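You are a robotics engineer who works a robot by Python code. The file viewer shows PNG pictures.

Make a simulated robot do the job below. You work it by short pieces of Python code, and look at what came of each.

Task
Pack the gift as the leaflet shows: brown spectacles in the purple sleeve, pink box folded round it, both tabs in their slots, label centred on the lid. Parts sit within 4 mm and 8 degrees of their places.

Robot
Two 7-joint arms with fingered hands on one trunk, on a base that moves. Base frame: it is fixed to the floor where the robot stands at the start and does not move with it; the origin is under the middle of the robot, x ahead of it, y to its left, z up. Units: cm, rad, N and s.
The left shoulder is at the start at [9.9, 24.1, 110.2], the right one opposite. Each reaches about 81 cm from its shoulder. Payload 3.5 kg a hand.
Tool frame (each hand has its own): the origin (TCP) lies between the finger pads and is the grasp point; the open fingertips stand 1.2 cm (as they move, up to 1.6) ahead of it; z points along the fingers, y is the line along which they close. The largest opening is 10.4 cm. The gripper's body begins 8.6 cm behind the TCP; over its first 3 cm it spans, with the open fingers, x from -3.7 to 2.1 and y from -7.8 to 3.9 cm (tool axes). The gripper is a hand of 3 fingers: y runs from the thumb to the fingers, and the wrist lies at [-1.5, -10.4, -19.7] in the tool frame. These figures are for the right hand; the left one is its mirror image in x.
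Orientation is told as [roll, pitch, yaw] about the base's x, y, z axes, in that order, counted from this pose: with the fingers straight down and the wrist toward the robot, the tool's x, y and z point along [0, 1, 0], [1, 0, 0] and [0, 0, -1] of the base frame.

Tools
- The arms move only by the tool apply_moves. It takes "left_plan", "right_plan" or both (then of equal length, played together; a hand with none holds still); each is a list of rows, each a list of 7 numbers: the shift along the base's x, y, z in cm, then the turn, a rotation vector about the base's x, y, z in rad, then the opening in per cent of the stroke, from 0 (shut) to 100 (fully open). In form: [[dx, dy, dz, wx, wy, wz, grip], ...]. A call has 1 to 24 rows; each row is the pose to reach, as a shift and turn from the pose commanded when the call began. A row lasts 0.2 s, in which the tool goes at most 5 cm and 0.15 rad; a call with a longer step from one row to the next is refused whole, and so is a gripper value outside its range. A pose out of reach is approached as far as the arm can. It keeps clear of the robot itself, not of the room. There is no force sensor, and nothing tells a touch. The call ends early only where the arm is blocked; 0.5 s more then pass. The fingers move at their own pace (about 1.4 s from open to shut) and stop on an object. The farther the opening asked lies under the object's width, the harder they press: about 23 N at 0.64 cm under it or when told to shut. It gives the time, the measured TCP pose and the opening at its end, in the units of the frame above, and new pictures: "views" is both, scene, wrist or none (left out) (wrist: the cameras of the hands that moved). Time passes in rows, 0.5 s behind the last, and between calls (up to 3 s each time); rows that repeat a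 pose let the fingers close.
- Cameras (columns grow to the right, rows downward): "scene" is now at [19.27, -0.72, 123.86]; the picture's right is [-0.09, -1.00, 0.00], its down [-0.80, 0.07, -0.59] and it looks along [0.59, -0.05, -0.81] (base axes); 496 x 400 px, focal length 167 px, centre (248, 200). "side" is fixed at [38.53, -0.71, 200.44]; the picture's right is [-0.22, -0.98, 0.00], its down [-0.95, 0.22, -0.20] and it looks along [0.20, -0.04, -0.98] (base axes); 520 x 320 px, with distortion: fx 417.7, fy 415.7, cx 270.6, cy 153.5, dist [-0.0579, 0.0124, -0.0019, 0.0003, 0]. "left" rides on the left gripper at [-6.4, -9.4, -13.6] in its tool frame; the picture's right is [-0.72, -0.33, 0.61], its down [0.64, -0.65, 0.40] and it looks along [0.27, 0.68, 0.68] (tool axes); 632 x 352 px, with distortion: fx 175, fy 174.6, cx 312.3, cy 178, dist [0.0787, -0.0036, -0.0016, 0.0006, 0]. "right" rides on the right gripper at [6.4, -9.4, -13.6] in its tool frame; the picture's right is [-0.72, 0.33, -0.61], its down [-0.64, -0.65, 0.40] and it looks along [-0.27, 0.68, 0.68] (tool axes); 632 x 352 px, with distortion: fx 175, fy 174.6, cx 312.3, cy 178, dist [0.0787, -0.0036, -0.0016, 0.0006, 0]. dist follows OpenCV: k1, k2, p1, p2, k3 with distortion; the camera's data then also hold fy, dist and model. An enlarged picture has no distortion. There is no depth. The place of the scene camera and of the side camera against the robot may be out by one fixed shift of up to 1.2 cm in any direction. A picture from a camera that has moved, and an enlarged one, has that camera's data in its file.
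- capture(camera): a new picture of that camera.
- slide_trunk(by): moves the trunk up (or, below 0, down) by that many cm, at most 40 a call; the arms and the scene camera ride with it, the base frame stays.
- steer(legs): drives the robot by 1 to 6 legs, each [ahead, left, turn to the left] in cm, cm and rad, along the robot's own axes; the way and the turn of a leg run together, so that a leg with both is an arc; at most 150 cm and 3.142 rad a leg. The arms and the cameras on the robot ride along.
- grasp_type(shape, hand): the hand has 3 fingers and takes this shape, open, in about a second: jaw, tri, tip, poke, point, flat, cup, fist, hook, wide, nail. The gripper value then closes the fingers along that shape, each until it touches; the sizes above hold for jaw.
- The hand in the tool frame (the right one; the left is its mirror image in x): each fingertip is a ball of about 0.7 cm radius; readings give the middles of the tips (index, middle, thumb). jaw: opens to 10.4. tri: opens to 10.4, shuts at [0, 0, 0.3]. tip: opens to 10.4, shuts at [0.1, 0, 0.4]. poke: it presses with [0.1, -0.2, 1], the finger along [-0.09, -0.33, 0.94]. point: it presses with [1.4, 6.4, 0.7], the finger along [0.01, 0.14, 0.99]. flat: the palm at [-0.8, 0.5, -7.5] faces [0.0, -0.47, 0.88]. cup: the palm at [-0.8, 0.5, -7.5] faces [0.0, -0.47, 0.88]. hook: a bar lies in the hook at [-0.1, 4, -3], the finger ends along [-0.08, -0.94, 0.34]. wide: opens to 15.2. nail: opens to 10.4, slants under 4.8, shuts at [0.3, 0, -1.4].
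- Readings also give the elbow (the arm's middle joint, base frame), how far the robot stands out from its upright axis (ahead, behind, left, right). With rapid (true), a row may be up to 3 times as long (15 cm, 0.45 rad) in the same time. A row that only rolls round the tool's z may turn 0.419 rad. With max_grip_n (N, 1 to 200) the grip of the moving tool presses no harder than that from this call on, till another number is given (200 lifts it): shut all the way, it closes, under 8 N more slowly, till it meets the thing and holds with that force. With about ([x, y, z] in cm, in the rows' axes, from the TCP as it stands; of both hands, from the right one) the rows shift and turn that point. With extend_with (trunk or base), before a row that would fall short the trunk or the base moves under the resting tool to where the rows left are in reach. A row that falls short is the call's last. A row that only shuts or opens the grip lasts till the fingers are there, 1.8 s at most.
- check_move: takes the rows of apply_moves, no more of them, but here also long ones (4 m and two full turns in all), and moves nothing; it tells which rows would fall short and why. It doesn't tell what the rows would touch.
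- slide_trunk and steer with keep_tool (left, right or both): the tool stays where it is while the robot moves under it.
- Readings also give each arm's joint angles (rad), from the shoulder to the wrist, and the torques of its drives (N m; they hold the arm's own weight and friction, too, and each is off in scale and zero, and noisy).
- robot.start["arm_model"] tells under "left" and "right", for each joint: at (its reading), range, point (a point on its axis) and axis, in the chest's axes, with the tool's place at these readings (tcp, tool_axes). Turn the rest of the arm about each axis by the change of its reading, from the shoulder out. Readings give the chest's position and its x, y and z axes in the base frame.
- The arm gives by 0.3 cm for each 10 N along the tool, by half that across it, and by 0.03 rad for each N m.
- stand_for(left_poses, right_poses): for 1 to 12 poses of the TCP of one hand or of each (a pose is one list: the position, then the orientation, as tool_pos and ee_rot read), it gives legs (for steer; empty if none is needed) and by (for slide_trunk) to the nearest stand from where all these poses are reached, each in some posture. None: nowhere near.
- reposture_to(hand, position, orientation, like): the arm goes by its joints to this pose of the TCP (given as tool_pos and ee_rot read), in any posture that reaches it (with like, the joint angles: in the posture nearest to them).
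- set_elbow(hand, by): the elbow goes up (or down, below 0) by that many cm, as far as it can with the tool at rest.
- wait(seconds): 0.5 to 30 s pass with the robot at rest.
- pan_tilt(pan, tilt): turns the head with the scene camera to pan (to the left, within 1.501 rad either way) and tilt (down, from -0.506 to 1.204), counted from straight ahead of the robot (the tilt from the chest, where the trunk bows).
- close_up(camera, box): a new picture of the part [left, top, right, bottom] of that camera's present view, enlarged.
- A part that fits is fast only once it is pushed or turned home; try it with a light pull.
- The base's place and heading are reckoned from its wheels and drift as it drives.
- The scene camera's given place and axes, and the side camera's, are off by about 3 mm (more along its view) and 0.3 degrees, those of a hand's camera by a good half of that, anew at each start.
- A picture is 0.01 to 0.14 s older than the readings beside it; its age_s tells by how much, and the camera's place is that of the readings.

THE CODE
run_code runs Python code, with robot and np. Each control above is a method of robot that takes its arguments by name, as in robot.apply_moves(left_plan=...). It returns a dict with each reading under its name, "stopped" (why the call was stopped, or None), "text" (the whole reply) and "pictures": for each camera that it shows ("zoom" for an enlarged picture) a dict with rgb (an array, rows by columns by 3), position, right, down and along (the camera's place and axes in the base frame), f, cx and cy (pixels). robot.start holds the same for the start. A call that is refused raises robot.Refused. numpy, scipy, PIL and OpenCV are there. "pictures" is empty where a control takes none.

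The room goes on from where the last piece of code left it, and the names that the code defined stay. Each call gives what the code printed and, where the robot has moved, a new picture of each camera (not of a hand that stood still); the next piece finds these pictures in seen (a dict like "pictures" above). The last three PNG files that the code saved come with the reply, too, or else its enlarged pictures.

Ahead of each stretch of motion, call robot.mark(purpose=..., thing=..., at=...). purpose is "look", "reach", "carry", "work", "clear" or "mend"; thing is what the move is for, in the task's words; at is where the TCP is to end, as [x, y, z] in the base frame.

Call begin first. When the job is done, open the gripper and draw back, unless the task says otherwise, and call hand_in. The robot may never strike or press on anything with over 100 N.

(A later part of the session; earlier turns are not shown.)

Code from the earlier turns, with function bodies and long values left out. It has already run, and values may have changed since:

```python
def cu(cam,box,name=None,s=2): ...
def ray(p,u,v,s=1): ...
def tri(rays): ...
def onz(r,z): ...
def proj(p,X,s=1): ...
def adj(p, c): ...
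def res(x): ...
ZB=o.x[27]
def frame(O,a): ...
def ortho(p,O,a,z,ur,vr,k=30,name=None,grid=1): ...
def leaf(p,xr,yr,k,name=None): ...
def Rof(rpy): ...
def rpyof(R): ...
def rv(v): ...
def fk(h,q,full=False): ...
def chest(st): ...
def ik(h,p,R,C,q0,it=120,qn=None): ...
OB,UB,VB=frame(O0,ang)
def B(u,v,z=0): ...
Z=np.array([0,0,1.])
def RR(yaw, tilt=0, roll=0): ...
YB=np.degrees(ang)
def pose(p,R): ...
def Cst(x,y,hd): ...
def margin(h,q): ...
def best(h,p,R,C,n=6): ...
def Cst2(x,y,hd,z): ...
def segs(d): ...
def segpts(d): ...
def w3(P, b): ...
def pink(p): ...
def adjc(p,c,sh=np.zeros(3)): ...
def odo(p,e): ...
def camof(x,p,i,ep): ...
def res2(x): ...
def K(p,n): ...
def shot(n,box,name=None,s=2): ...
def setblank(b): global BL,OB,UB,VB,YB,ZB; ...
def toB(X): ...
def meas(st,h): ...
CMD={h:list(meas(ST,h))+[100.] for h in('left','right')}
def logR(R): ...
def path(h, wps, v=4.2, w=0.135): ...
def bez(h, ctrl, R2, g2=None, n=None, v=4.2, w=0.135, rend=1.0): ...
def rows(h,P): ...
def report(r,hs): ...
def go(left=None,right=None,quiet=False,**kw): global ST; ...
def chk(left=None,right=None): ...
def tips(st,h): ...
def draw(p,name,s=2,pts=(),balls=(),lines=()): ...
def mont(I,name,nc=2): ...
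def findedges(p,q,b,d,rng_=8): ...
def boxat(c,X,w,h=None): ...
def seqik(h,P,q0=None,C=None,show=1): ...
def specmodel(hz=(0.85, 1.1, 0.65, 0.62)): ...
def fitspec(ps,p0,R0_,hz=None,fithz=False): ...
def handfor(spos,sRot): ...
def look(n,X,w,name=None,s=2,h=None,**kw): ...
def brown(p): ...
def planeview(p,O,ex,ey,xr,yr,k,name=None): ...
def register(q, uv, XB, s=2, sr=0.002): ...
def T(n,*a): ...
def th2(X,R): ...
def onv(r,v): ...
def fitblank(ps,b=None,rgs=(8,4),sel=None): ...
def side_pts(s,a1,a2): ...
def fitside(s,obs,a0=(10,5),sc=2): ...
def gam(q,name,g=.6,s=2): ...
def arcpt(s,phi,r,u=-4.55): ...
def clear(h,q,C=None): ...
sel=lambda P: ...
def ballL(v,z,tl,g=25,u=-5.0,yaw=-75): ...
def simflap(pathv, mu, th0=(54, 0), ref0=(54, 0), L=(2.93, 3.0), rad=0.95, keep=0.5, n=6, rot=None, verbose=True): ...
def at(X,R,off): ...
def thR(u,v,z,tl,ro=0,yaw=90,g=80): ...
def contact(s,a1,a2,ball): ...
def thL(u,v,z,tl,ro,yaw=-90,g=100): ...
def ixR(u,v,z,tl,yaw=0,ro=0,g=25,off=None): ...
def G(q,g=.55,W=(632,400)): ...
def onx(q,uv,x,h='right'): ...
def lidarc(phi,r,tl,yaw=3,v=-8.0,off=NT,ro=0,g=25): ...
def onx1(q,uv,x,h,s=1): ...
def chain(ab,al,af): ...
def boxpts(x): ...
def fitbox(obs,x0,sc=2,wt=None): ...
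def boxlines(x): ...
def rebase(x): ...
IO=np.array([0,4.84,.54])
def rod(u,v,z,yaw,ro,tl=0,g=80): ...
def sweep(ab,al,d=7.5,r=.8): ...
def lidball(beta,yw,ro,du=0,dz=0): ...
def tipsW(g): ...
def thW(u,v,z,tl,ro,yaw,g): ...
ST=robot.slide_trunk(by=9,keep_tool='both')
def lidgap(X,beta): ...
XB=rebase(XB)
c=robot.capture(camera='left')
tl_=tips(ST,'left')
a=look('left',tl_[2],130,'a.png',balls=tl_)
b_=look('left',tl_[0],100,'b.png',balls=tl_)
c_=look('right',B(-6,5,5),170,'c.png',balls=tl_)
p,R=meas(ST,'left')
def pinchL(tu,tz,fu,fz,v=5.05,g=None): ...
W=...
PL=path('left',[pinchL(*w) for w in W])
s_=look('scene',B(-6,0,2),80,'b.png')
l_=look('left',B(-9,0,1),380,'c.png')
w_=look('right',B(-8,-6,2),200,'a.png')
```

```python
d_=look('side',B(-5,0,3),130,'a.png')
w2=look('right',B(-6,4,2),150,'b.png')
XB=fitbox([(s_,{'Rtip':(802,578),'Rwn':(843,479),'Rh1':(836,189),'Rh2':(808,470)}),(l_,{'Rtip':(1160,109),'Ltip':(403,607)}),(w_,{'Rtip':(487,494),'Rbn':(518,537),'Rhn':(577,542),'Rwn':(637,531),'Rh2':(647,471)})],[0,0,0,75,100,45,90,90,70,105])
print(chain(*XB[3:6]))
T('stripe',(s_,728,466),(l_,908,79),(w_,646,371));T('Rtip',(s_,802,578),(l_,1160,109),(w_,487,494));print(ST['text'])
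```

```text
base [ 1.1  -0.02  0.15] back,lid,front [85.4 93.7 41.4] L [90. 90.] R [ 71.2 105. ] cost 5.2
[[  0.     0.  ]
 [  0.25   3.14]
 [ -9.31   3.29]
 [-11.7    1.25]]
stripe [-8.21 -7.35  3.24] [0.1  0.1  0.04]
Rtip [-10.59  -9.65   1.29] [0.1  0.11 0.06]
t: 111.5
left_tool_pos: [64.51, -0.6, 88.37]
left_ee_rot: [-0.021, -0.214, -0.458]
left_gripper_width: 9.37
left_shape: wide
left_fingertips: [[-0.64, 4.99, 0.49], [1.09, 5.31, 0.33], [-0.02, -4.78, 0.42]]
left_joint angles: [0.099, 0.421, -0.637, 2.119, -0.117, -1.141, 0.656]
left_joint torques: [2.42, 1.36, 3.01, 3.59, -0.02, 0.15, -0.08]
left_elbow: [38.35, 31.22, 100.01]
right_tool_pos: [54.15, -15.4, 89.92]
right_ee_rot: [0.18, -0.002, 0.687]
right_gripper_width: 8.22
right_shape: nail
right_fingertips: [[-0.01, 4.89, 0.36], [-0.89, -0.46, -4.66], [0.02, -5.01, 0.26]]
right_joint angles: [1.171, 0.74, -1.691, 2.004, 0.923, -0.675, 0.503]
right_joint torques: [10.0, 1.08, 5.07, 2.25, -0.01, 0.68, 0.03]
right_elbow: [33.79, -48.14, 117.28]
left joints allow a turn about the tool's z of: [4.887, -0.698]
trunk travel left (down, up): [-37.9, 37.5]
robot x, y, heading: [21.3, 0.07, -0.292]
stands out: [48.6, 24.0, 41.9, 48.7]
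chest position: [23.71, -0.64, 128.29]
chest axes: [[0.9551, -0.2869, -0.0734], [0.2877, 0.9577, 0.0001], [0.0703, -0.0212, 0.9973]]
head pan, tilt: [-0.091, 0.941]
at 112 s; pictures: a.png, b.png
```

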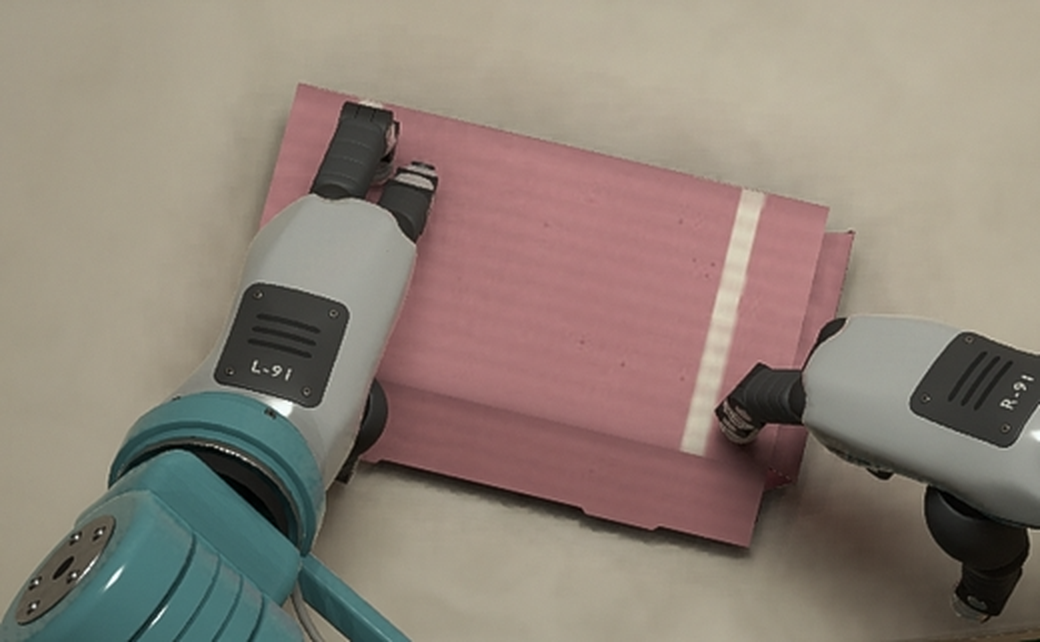

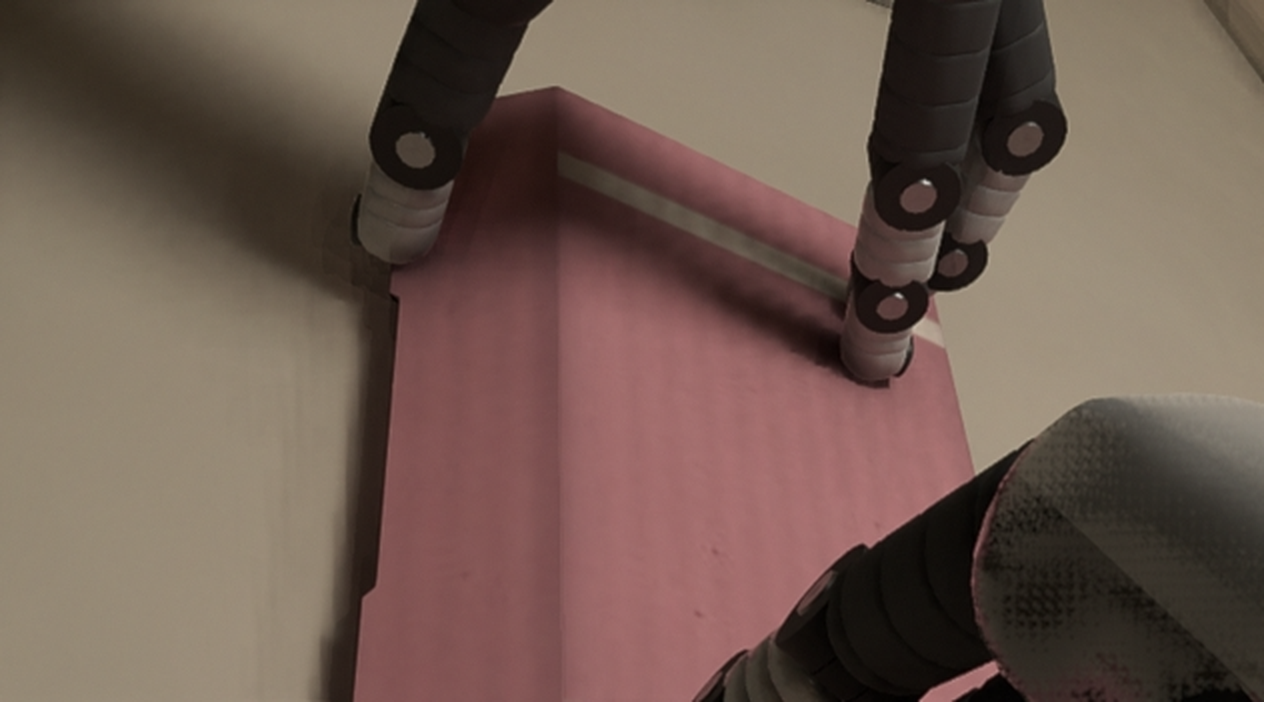

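```python
XB=rebase(XB)
print('tipsL',[toB(x).round(2) for x in tips(ST,'left')])
pe,Re,_=rod(1.7,2.8,2.3,90,16,1.3)
p0=CMD['right'][0];off=pe-B(1.7,2.8,2.3)
PR=bez('right',[p0+Z*2.5+UB*3,B(4.5,-3,7)+off,B(2.3,2.8,5.5)+off,pe],Re,80,n=6,rend=.7)+[rod(.85,2.8,2.25,90,16,1.3)]
for p,R,g in PR: print(toB(p+R@IO).round(1),toB(p+R@[0,-4.95,.28]).round(1))
rr=chk(right=PR);q=seqik('right',PR,show=0);print(q,clear('right',q))
if 'every row is in reach' in rr['text']:
    robot.mark(purpose='reach',thing='back wall of the pink box (brace it)',at=[float(a) for a in PR[-1][0]])
    r=go(right=PR)
    print('tipsR',[toB(x).round(2) for x in tips(ST,'right')]);print('tipsL',[toB(x).round(2) for x in tips(ST,'left')])
    s_=look('scene',B(-4,0,3),85,'b.png');d_=look('side',B(-4,0,3),130,'a.png');w_=look('right',B(-4,0,2),330,'c.png')
```

```text
tipsL [array([-2.24,  4.48,  3.7 ]), array([-1.96,  6.22,  3.89]), array([-11.8 ,   5.05,   1.69])]
[-5.7 -7.3  5.3] [ -8.8 -16.7   5.5]
[-3.3 -5.9  5.9] [ -5.3 -15.5   6.1]
[-1.  -4.   6.1] [ -2.1 -13.8   6.2]
[ 0.9 -1.7  5.9] [  0.7 -11.5   5.9]
[2.1 1.  4.9] [ 2.1 -8.8  4.9]
[1.7 2.8 2.3] [ 1.7 -7.   2.3]
[0.8 2.8 2.2] [ 0.9 -7.   2.3]
7 rows; every row is in reach
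right fingertips at the last pose, as now bent (base frame): [[70.9, -6.4, 87.6], [70.4, -12.2, 92.2], [66.4, -15.2, 87.5]]
[ 1.22  0.1  -1.58  0.8   2.03 -0.95 -0.91] {'leaf2': (26.7, 'palm'), 'leaf1': (16.0, 'palm'), 'disp': (34.1, 'palm'), 'table': (8.3, 'palm')}
t 113.5 stopped None
right tcp [ 68.75 -10.9   88.01] inB [ 1.17 -2.21  2.75] err [ 0.11 -0.24  0.09] roterr [ 0.28 -0.36 -0.24] w 8.23 
  tips [[-0.01, 4.8, 0.38], [-0.89, -0.46, -4.66], [-0.14, -5.06, 0.34]] 
  q [1.208, 0.096, -1.545, 0.778, 2.014, -0.965, -0.927] tau [13.83, -1.86, 3.32, 1.98, 0.62, -0.09, 0.16] elbow [44.97, -32.15, 115.65]
tipsR [array([1.13, 2.6 , 2.52]), array([ 3.3 , -2.82,  6.98]), array([ 1.16, -7.26,  2.24])]
tipsL [array([-2.78,  4.56,  3.82]), array([-2.53,  6.31,  4.02]), array([-11.15,   5.11,   2.11])]
at 113 s; pictures: scene, right, left, side, b.png, a.png, c.png
```

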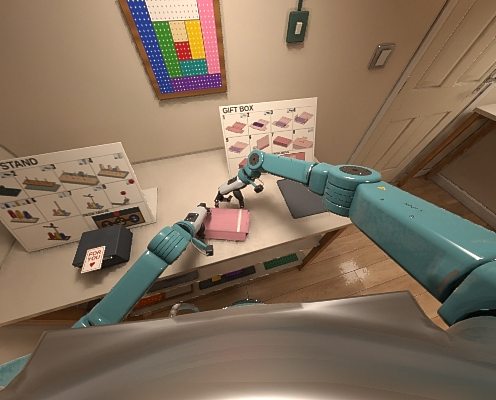

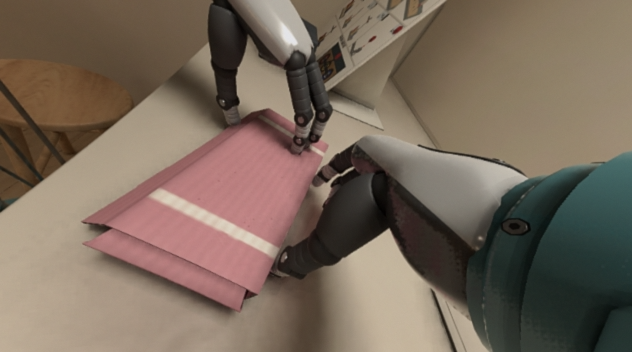

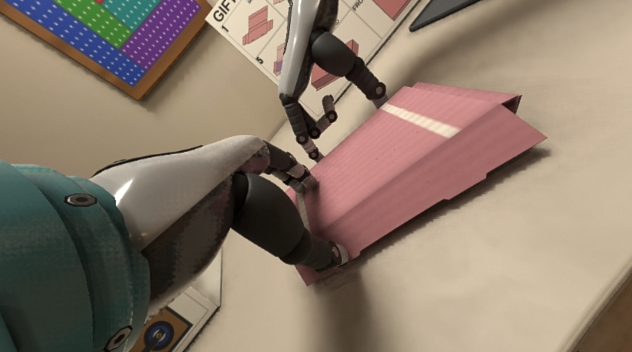

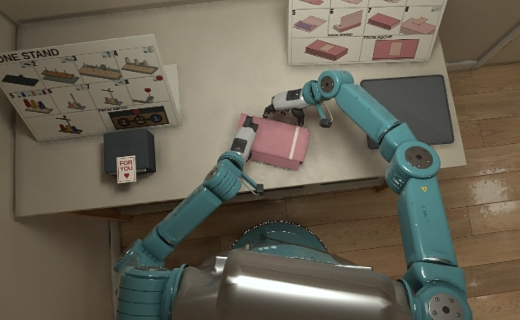

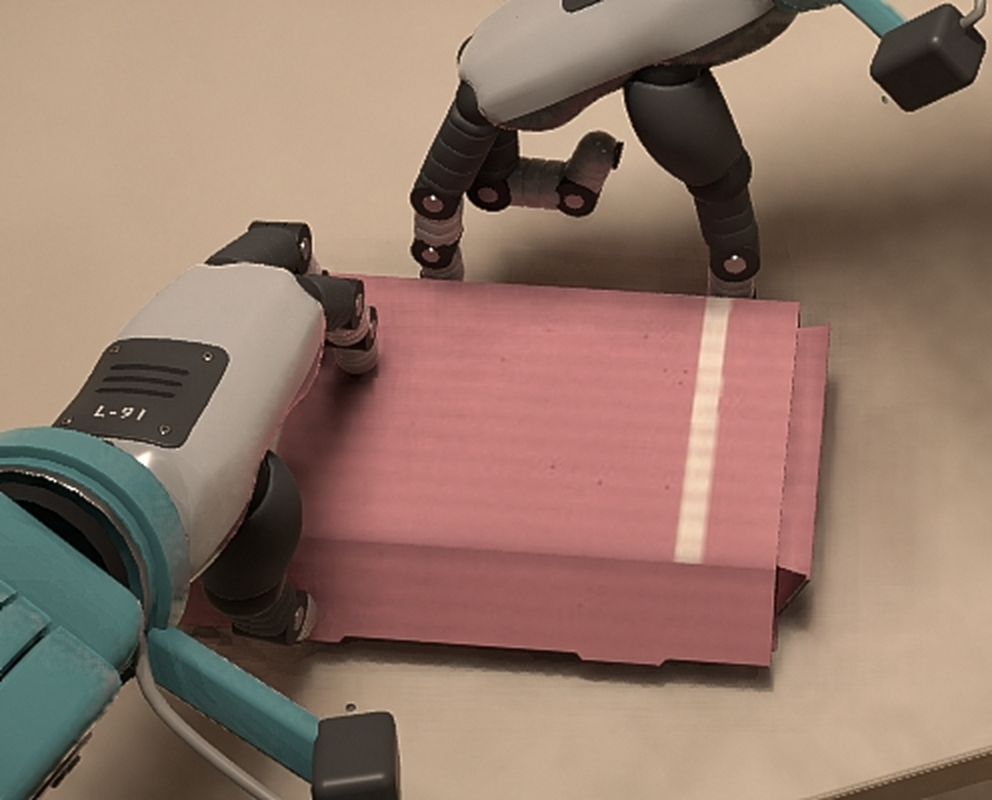

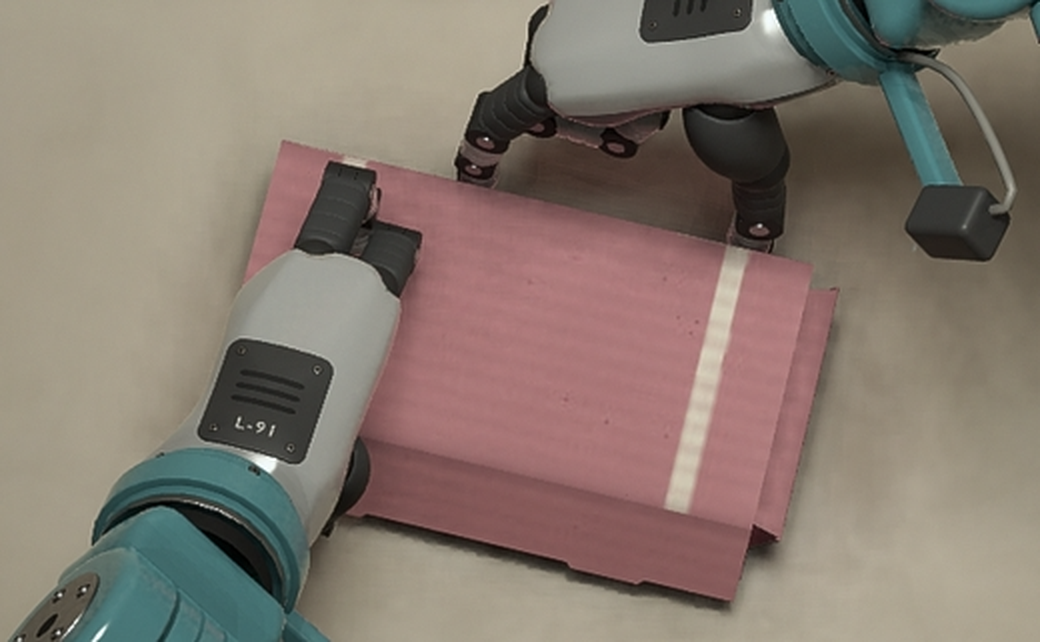

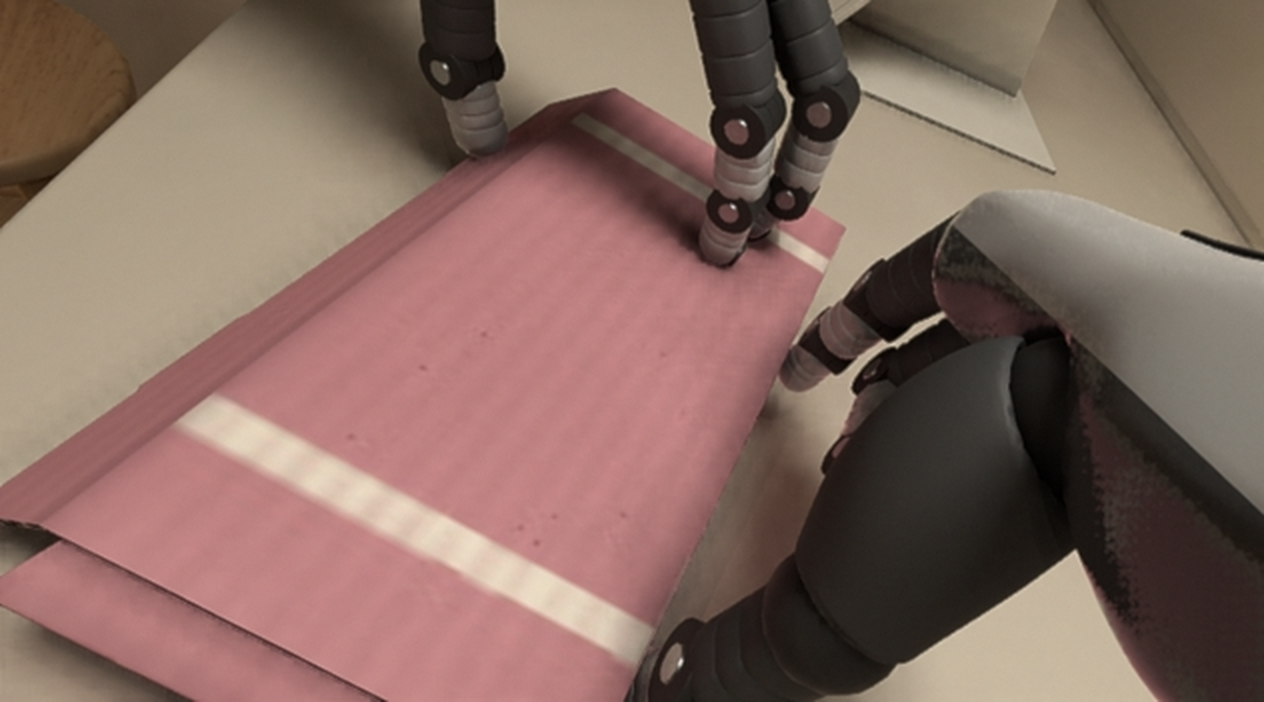

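```python
l_=look('left',B(-9,0,1),380,'c.png')
print(ST['text'])
XB=fitbox([(s_,{'Rtip':(769,666),'Rwn':(810,578),'Rh1':(799,303),'Rh2':(775,568),'Rwf':(830,325),'Rbn':(776,650)}),(d_,{'Lh1':(281,139),'Rh1':(813,265),'Rwf':(838,288),'Rtip':(731,601),'Rh2':(752,525),'Rwn':(779,542)}),(w_,{'Lh1':(845,228),'Lh2':(616,88),'Ltip':(549,104)})],[0,0,0,86,93,50,90,90,70,105])
print(chain(*XB[3:6]));draw(w_,'a.png',2,lines=boxlines(XB),balls=list(tips(ST,'left'))+list(tips(ST,'right')));draw(l_,'c.png',2,lines=boxlines(XB),balls=list(tips(ST,'left'))+list(tips(ST,'right')));
```

```text
t: 113.5
left_tool_pos: [64.59, -0.57, 88.56]
left_ee_rot: [-0.021, -0.218, -0.46]
left_gripper_width: 7.68
left_shape: wide
left_fingertips: [[-0.62, 4.39, 0.45], [1.13, 4.68, 0.28], [-0.04, -4.15, 0.3]]
left_joint angles: [0.096, 0.419, -0.637, 2.114, -0.122, -1.133, 0.66]
left_joint torques: [1.56, 2.34, 2.16, 2.55, 0.14, -0.34, -0.12]
left_elbow: [38.23, 31.53, 100.2]
right_tool_pos: [68.75, -10.9, 88.01]
right_ee_rot: [0.276, -0.029, 1.097]
right_gripper_width: 8.23
right_shape: nail
right_fingertips: [[-0.01, 4.8, 0.38], [-0.89, -0.46, -4.66], [-0.14, -5.06, 0.34]]
right_joint angles: [1.208, 0.096, -1.545, 0.778, 2.014, -0.965, -0.927]
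right_joint torques: [13.83, -1.86, 3.32, 1.98, 0.62, -0.09, 0.16]
right_elbow: [44.97, -32.15, 115.65]
right joints allow a turn about the tool's z of: [0.524, -0.175]
trunk travel left (down, up): [-37.9, 37.5]
robot x, y, heading: [21.3, 0.07, -0.292]
stands out: [58.5, 24.0, 41.9, 30.7]
chest position: [23.64, -0.64, 128.69]
chest axes: [[0.9552, -0.287, -0.0723], [0.2877, 0.9577, 0.0], [0.0693, -0.0208, 0.9974]]
head pan, tilt: [-0.091, 0.941]
base [-0.09  0.13  0.1 ] back,lid,front [81.7 98.2 41.8] L [90. 90.] R [ 69.3 105. ] cost 2.7
[[  0.     0.  ]
 [  0.46   3.12]
 [ -9.1    3.13]
 [-11.45   1.04]]
at 113 s; pictures: a.png, c.png
```

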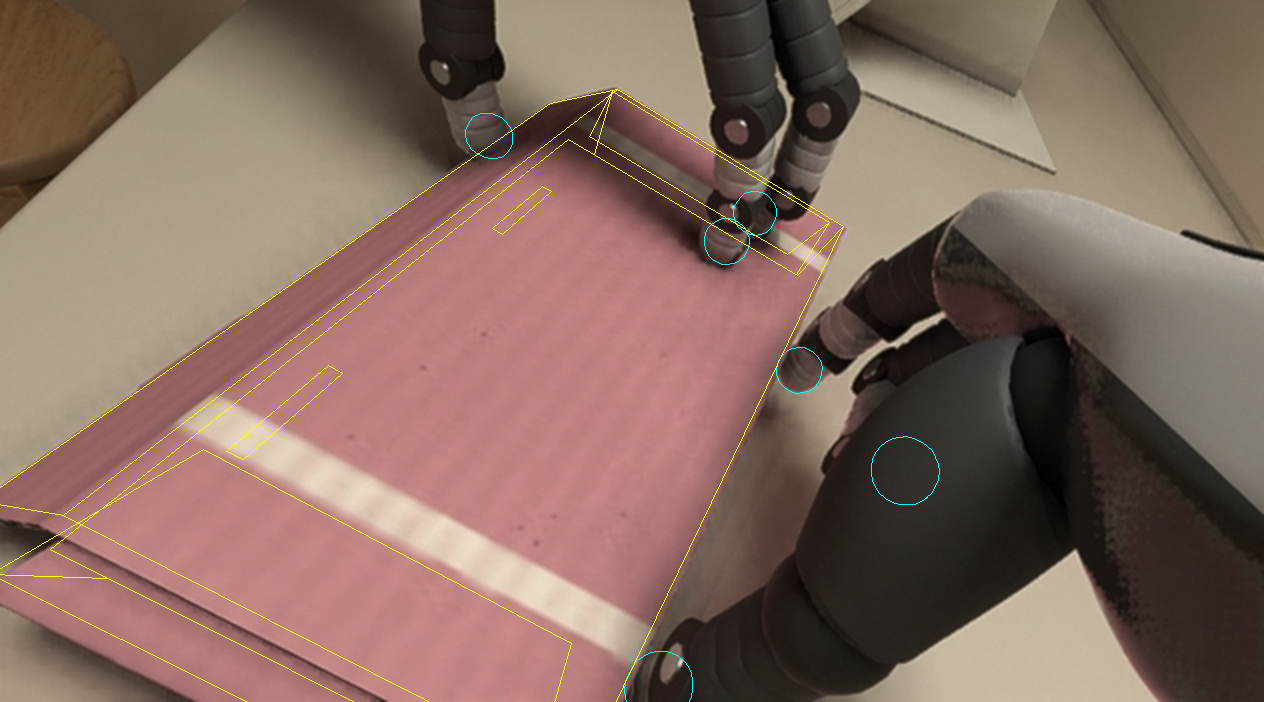

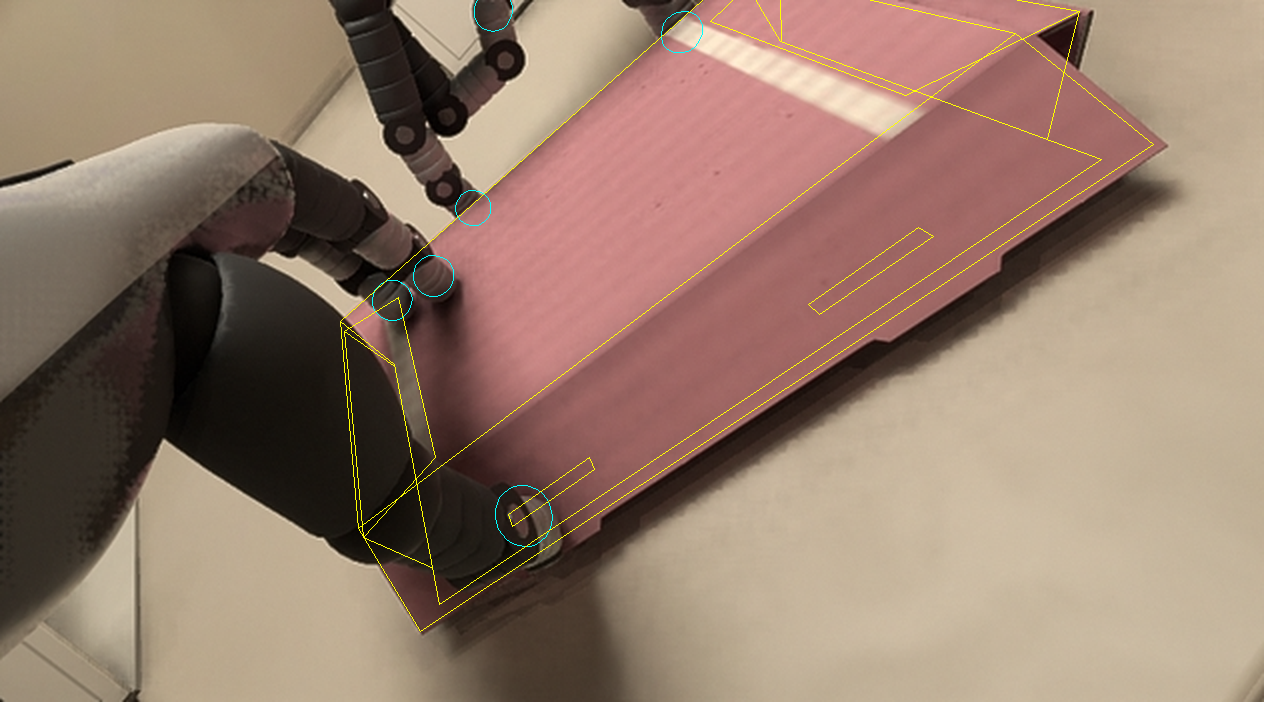

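```python
T52=np.array([-.04,-4.25,.3]);GL=CMD['left'][2]
print(toB(CMD['left'][0]+CMD['left'][1]@T52),GL)
def th52(u,z,tl,v=5.15):
    R=RR(YB,tl,-1.5);return (at(B(u,v,z),R,T52),R,GL)
PL=path('left',[th52(*a) for a in [(-11.2,1.35,17),(-11.05,.95,23),(-10.8,1.42,22),(-10.45,1.62,21),(-10.1,1.62,21)]])
chk(left=PL)
robot.mark(purpose='work',thing='front wall of the pink box (fold down)',at=[float(a) for a in PL[-1][0]])
r=go(left=PL)
print('tipsR',[toB(x).round(2) for x in tips(ST,'right')]);print('tipsL',[toB(x).round(2) for x in tips(ST,'left')])
s_=look('scene',B(-5,0,2),80,'b.png');l_=look('left',B(-9,0,1),380,'c.png');w_=look('right',B(-6,-3,2),400,'a.png');d_=look('side',B(-4,0,3),130)
```

```text
[-11.15   5.11   1.74] 52.20591133905359
5 rows; every row is in reach
left fingertips at the last pose, as now bent (base frame): [[68.9, -3.2, 89.8], [69.8, -1.8, 90.0], [61.8, 0.9, 86.9]]
t 115.0 stopped None
left tcp [65.23 -0.68 88.71] inB [-6.54  5.36  3.45] err [-0.22  0.24  0.03] roterr [ 0.19  0.25 -0.07] w 8.01 
  tips [[-0.62, 4.72, 0.5], [1.17, 4.68, 0.4], [0.05, -5.21, 0.2]] 
  q [0.014, 0.419, -0.62, 2.101, -0.278, -0.948, 0.724] tau [3.95, 1.04, 3.24, 6.12, -0.29, 0.81, -0.05] elbow [36.23, 31.97, 100.04]
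tipsR [array([1.2 , 2.7 , 2.38]), array([ 3.36, -2.7 ,  6.85]), array([ 1.04, -7.09,  2.24])]
tipsL [array([-1.95,  4.76,  4.67]), array([-2.02,  6.55,  4.7 ]), array([-11.35,   5.36,   1.42])]
at 115 s; pictures: scene, left, side, b.png, c.png, a.png
```

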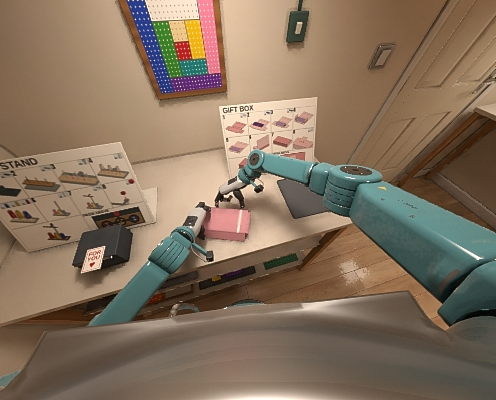

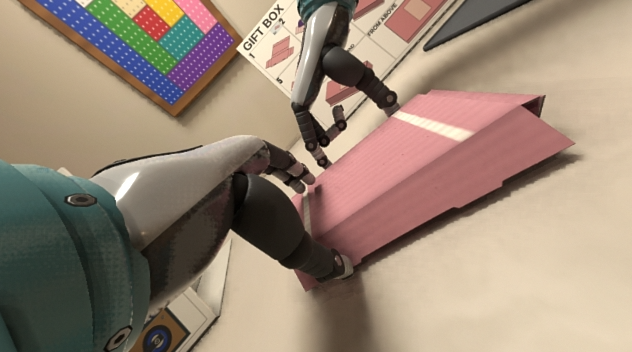

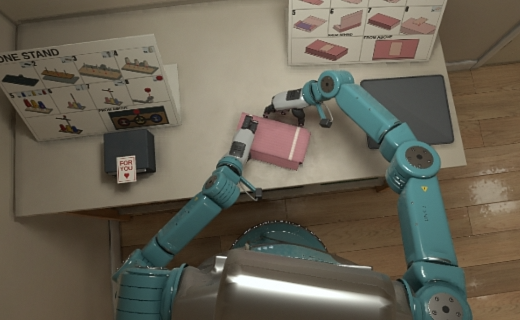

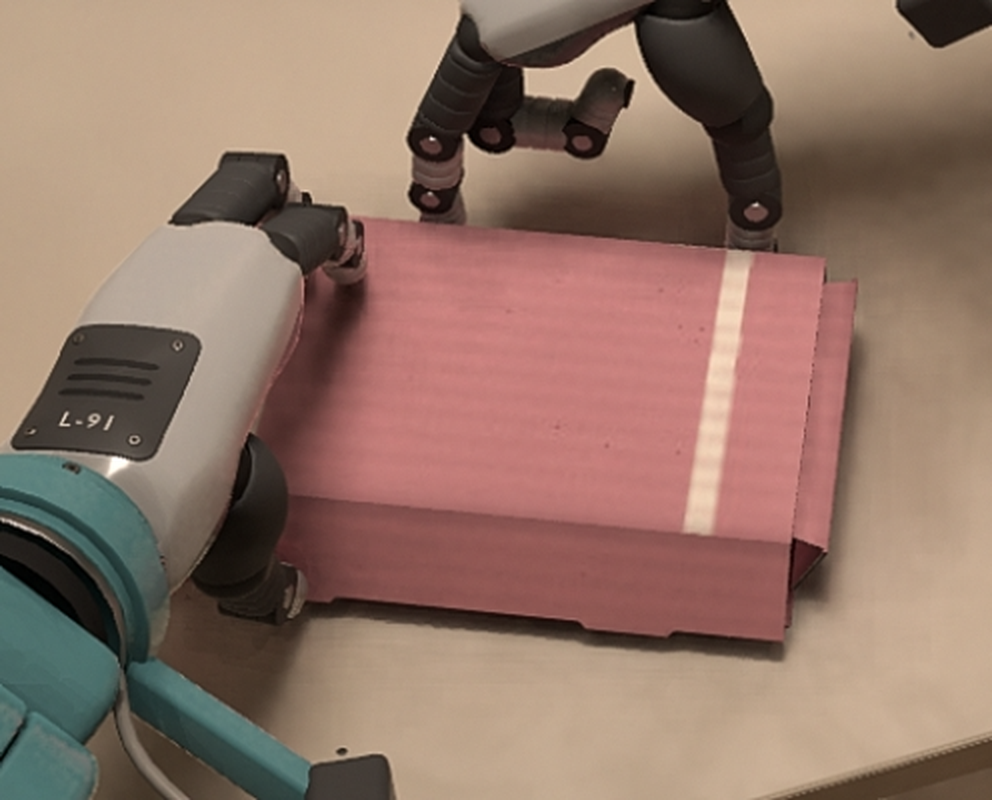

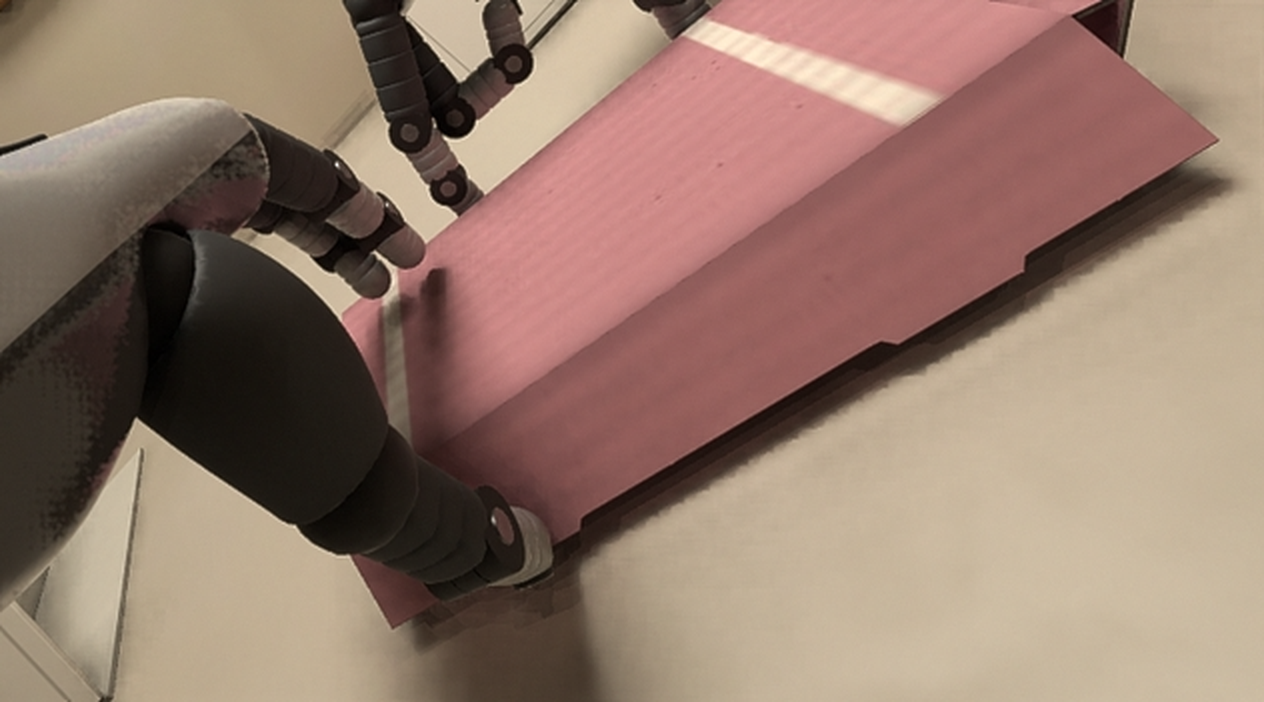

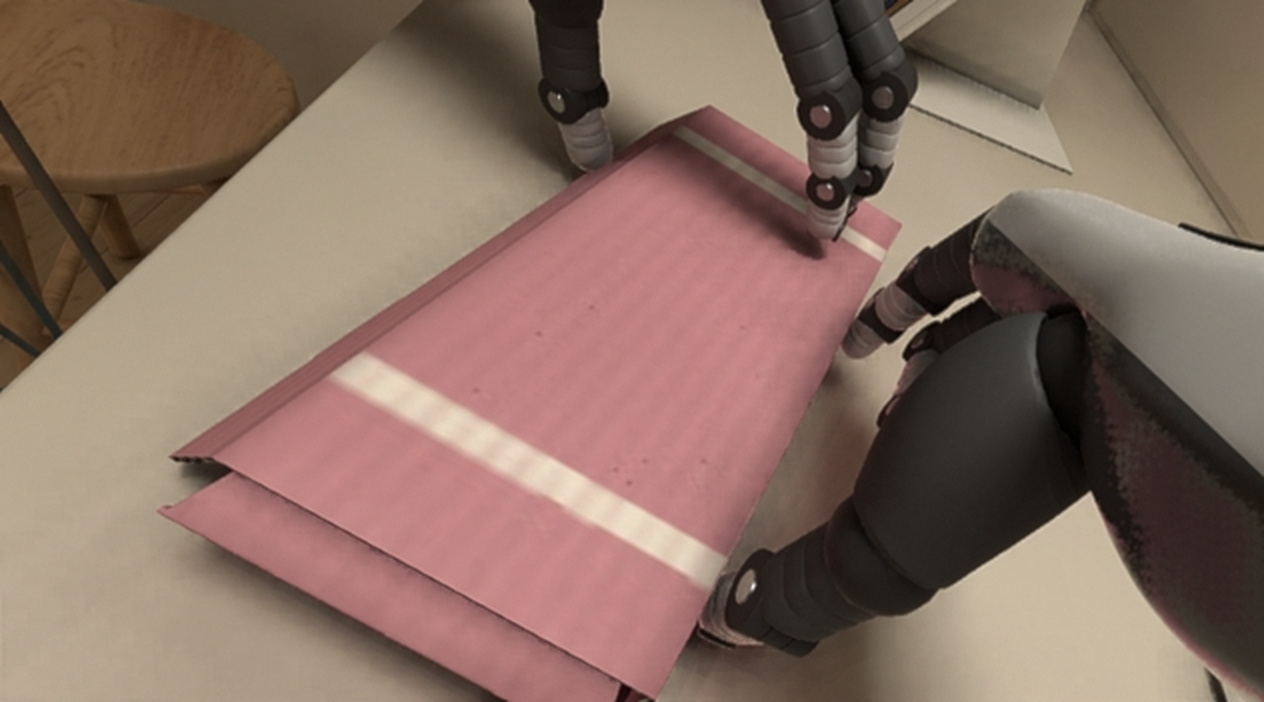

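```python
XB=fitbox([(s_,{'Rtip':(783,641),'Rwn':(828,551),'Rh1':(825,259),'Rh2':(791,541),'Rwf':(857,280),'Rbn':(790,626)}),(l_,{'Rtip':(1219,141),'Ltip':(391,628),'Rh2':(1070,14),'Lh1':(342,315)}),(w_,{'Lh1':(901,226),'Lh2':(710,106),'Ltip':(660,126),'Rtip':(170,457),'Rh2':(216,457),'Rwn':(158,510),'Rh1':(655,698)})],[0,0,0,84,93,50,90,90,70,105])
print(chain(*XB[3:6]));print(ST['text'])
draw(w_,'a.png',2,lines=boxlines(XB),balls=list(tips(ST,'left'))+list(tips(ST,'right')));draw(l_,'c.png',2,lines=boxlines(XB),balls=list(tips(ST,'left'))+list(tips(ST,'right')));
z1=look('scene',B(-9,-9.6,2),28);gam(z1,'b.png',.6)
```

```text
base [ 0.03 -0.13 -1.73] back,lid,front [84.  95.8 49.9] L [90. 90.] R [ 69.4 105. ] cost 8.3
[[  0.     0.  ]
 [  0.33   3.13]
 [ -9.23   3.17]
 [-11.26   0.77]]
t: 115.0
left_tool_pos: [65.23, -0.68, 88.71]
left_ee_rot: [-0.027, -0.361, -0.455]
left_gripper_width: 8.01
left_shape: wide
left_fingertips: [[-0.62, 4.72, 0.5], [1.17, 4.68, 0.4], [0.05, -5.21, 0.2]]
left_joint angles: [0.014, 0.419, -0.62, 2.101, -0.278, -0.948, 0.724]
left_joint torques: [3.95, 1.04, 3.24, 6.12, -0.29, 0.81, -0.05]
left_elbow: [36.23, 31.97, 100.04]
right_tool_pos: [68.86, -10.84, 87.88]
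right_ee_rot: [0.274, -0.027, 1.098]
right_gripper_width: 8.04
right_shape: nail
right_fingertips: [[-0.01, 4.8, 0.38], [-0.89, -0.46, -4.66], [0.09, -4.99, 0.28]]
right_joint angles: [1.208, 0.101, -1.545, 0.784, 2.012, -0.962, -0.922]
right_joint torques: [13.75, -2.54, 3.91, 2.32, 0.86, -0.06, 0.13]
right_elbow: [45.06, -32.29, 115.58]
left joints allow a turn about the tool's z of: [5.236, -0.698]
trunk travel left (down, up): [-37.9, 37.5]
robot x, y, heading: [21.3, 0.07, -0.292]
stands out: [58.5, 24.0, 41.9, 30.8]
chest position: [23.68, -0.65, 128.68]
chest axes: [[0.9552, -0.2869, -0.0727], [0.2877, 0.9577, 0.0], [0.0697, -0.0209, 0.9974]]
head pan, tilt: [-0.091, 0.941]
at 115 s; pictures: a.png, c.png, b.png
```

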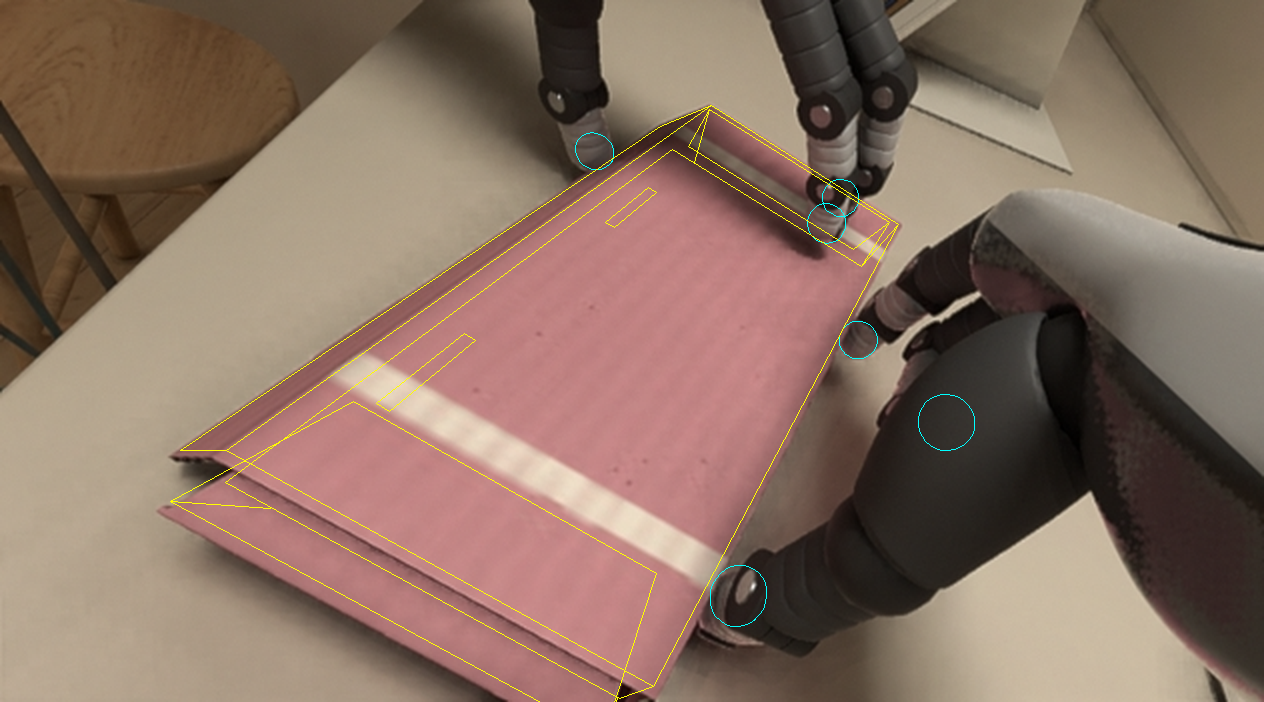

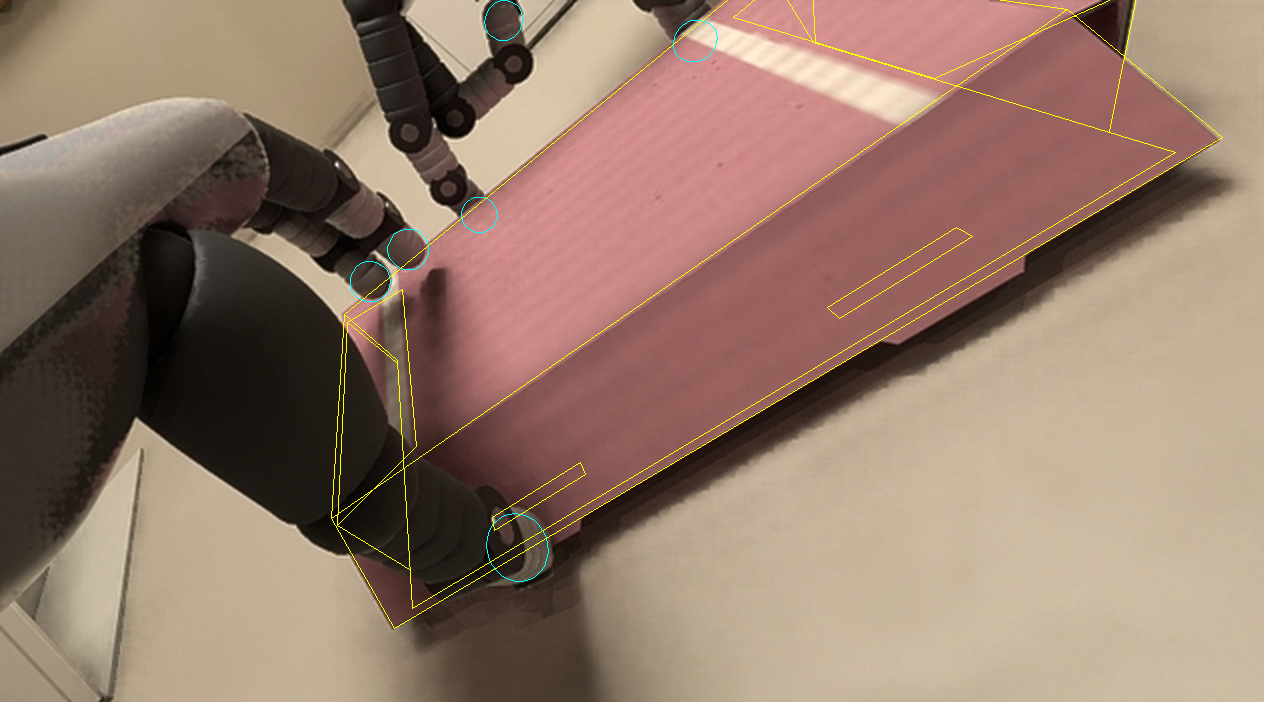

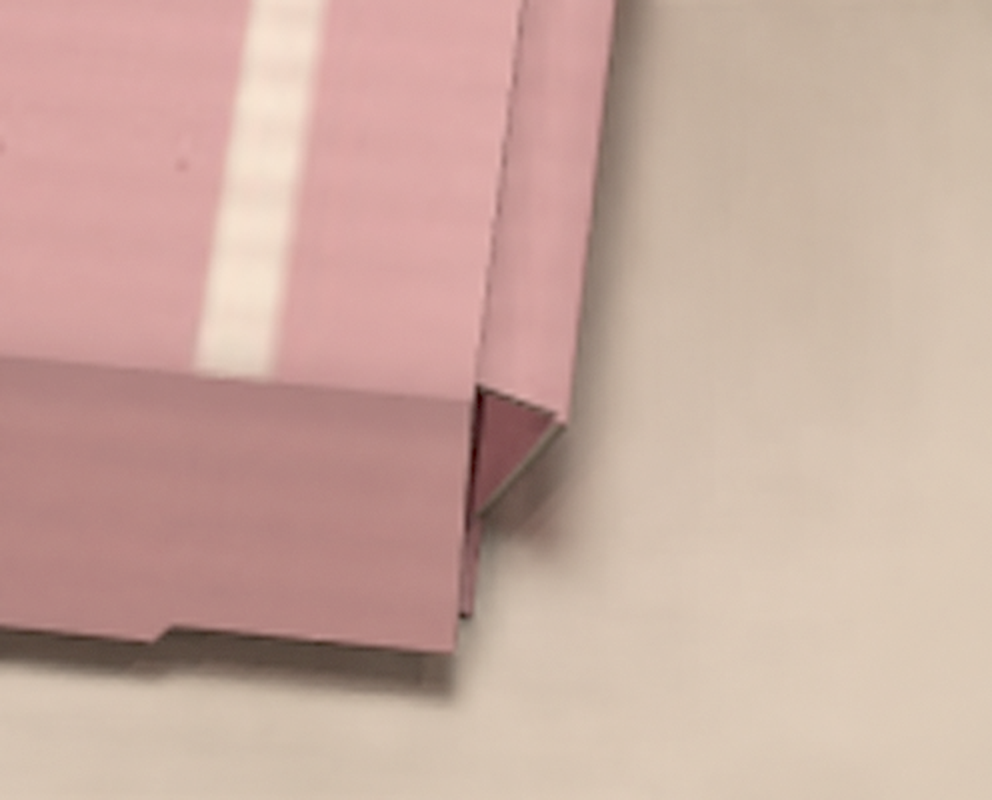

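```python
PL=path('left',[(*th52(-9.95,1.75,21,5.05),4)])
robot.mark(purpose='work',thing='front wall of the pink box (fold down)',at=[float(a) for a in PL[-1][0]])
r=go(left=PL)
print('tipsR',[toB(x).round(2) for x in tips(ST,'right')]);print('tipsL',[toB(x).round(2) for x in tips(ST,'left')])
s_=look('scene',B(-5,0,2),80,'b.png');l_=look('left',B(-9,0,1),380,'c.png');w_=look('right',B(-6,-3,2),400,'a.png');d_=look('side',B(-4,0,3),130)
```

```text
t 116.2 stopped None
left tcp [65.37 -0.87 88.77] inB [-6.33  5.25  3.51] err [-0.17  0.21 -0.04] roterr [0.23 0.23 0.01] w 8.0 
  tips [[-0.62, 4.72, 0.5], [1.17, 4.68, 0.4], [-0.02, -4.8, 0.3]] 
  q [0.019, 0.417, -0.621, 2.1, -0.276, -0.951, 0.721] tau [4.14, 1.04, 2.97, 6.95, -0.3, 0.94, -0.04] elbow [36.46, 31.88, 100.18]
tipsR [array([1.43, 2.69, 2.42]), array([ 3.49, -2.86,  6.9 ]), array([ 1.23, -7.01,  2.27])]
tipsL [array([-1.74,  4.66,  4.72]), array([-1.81,  6.45,  4.76]), array([-10.72,   5.18,   1.53])]
at 116 s; pictures: scene, side, b.png, c.png, a.png
```

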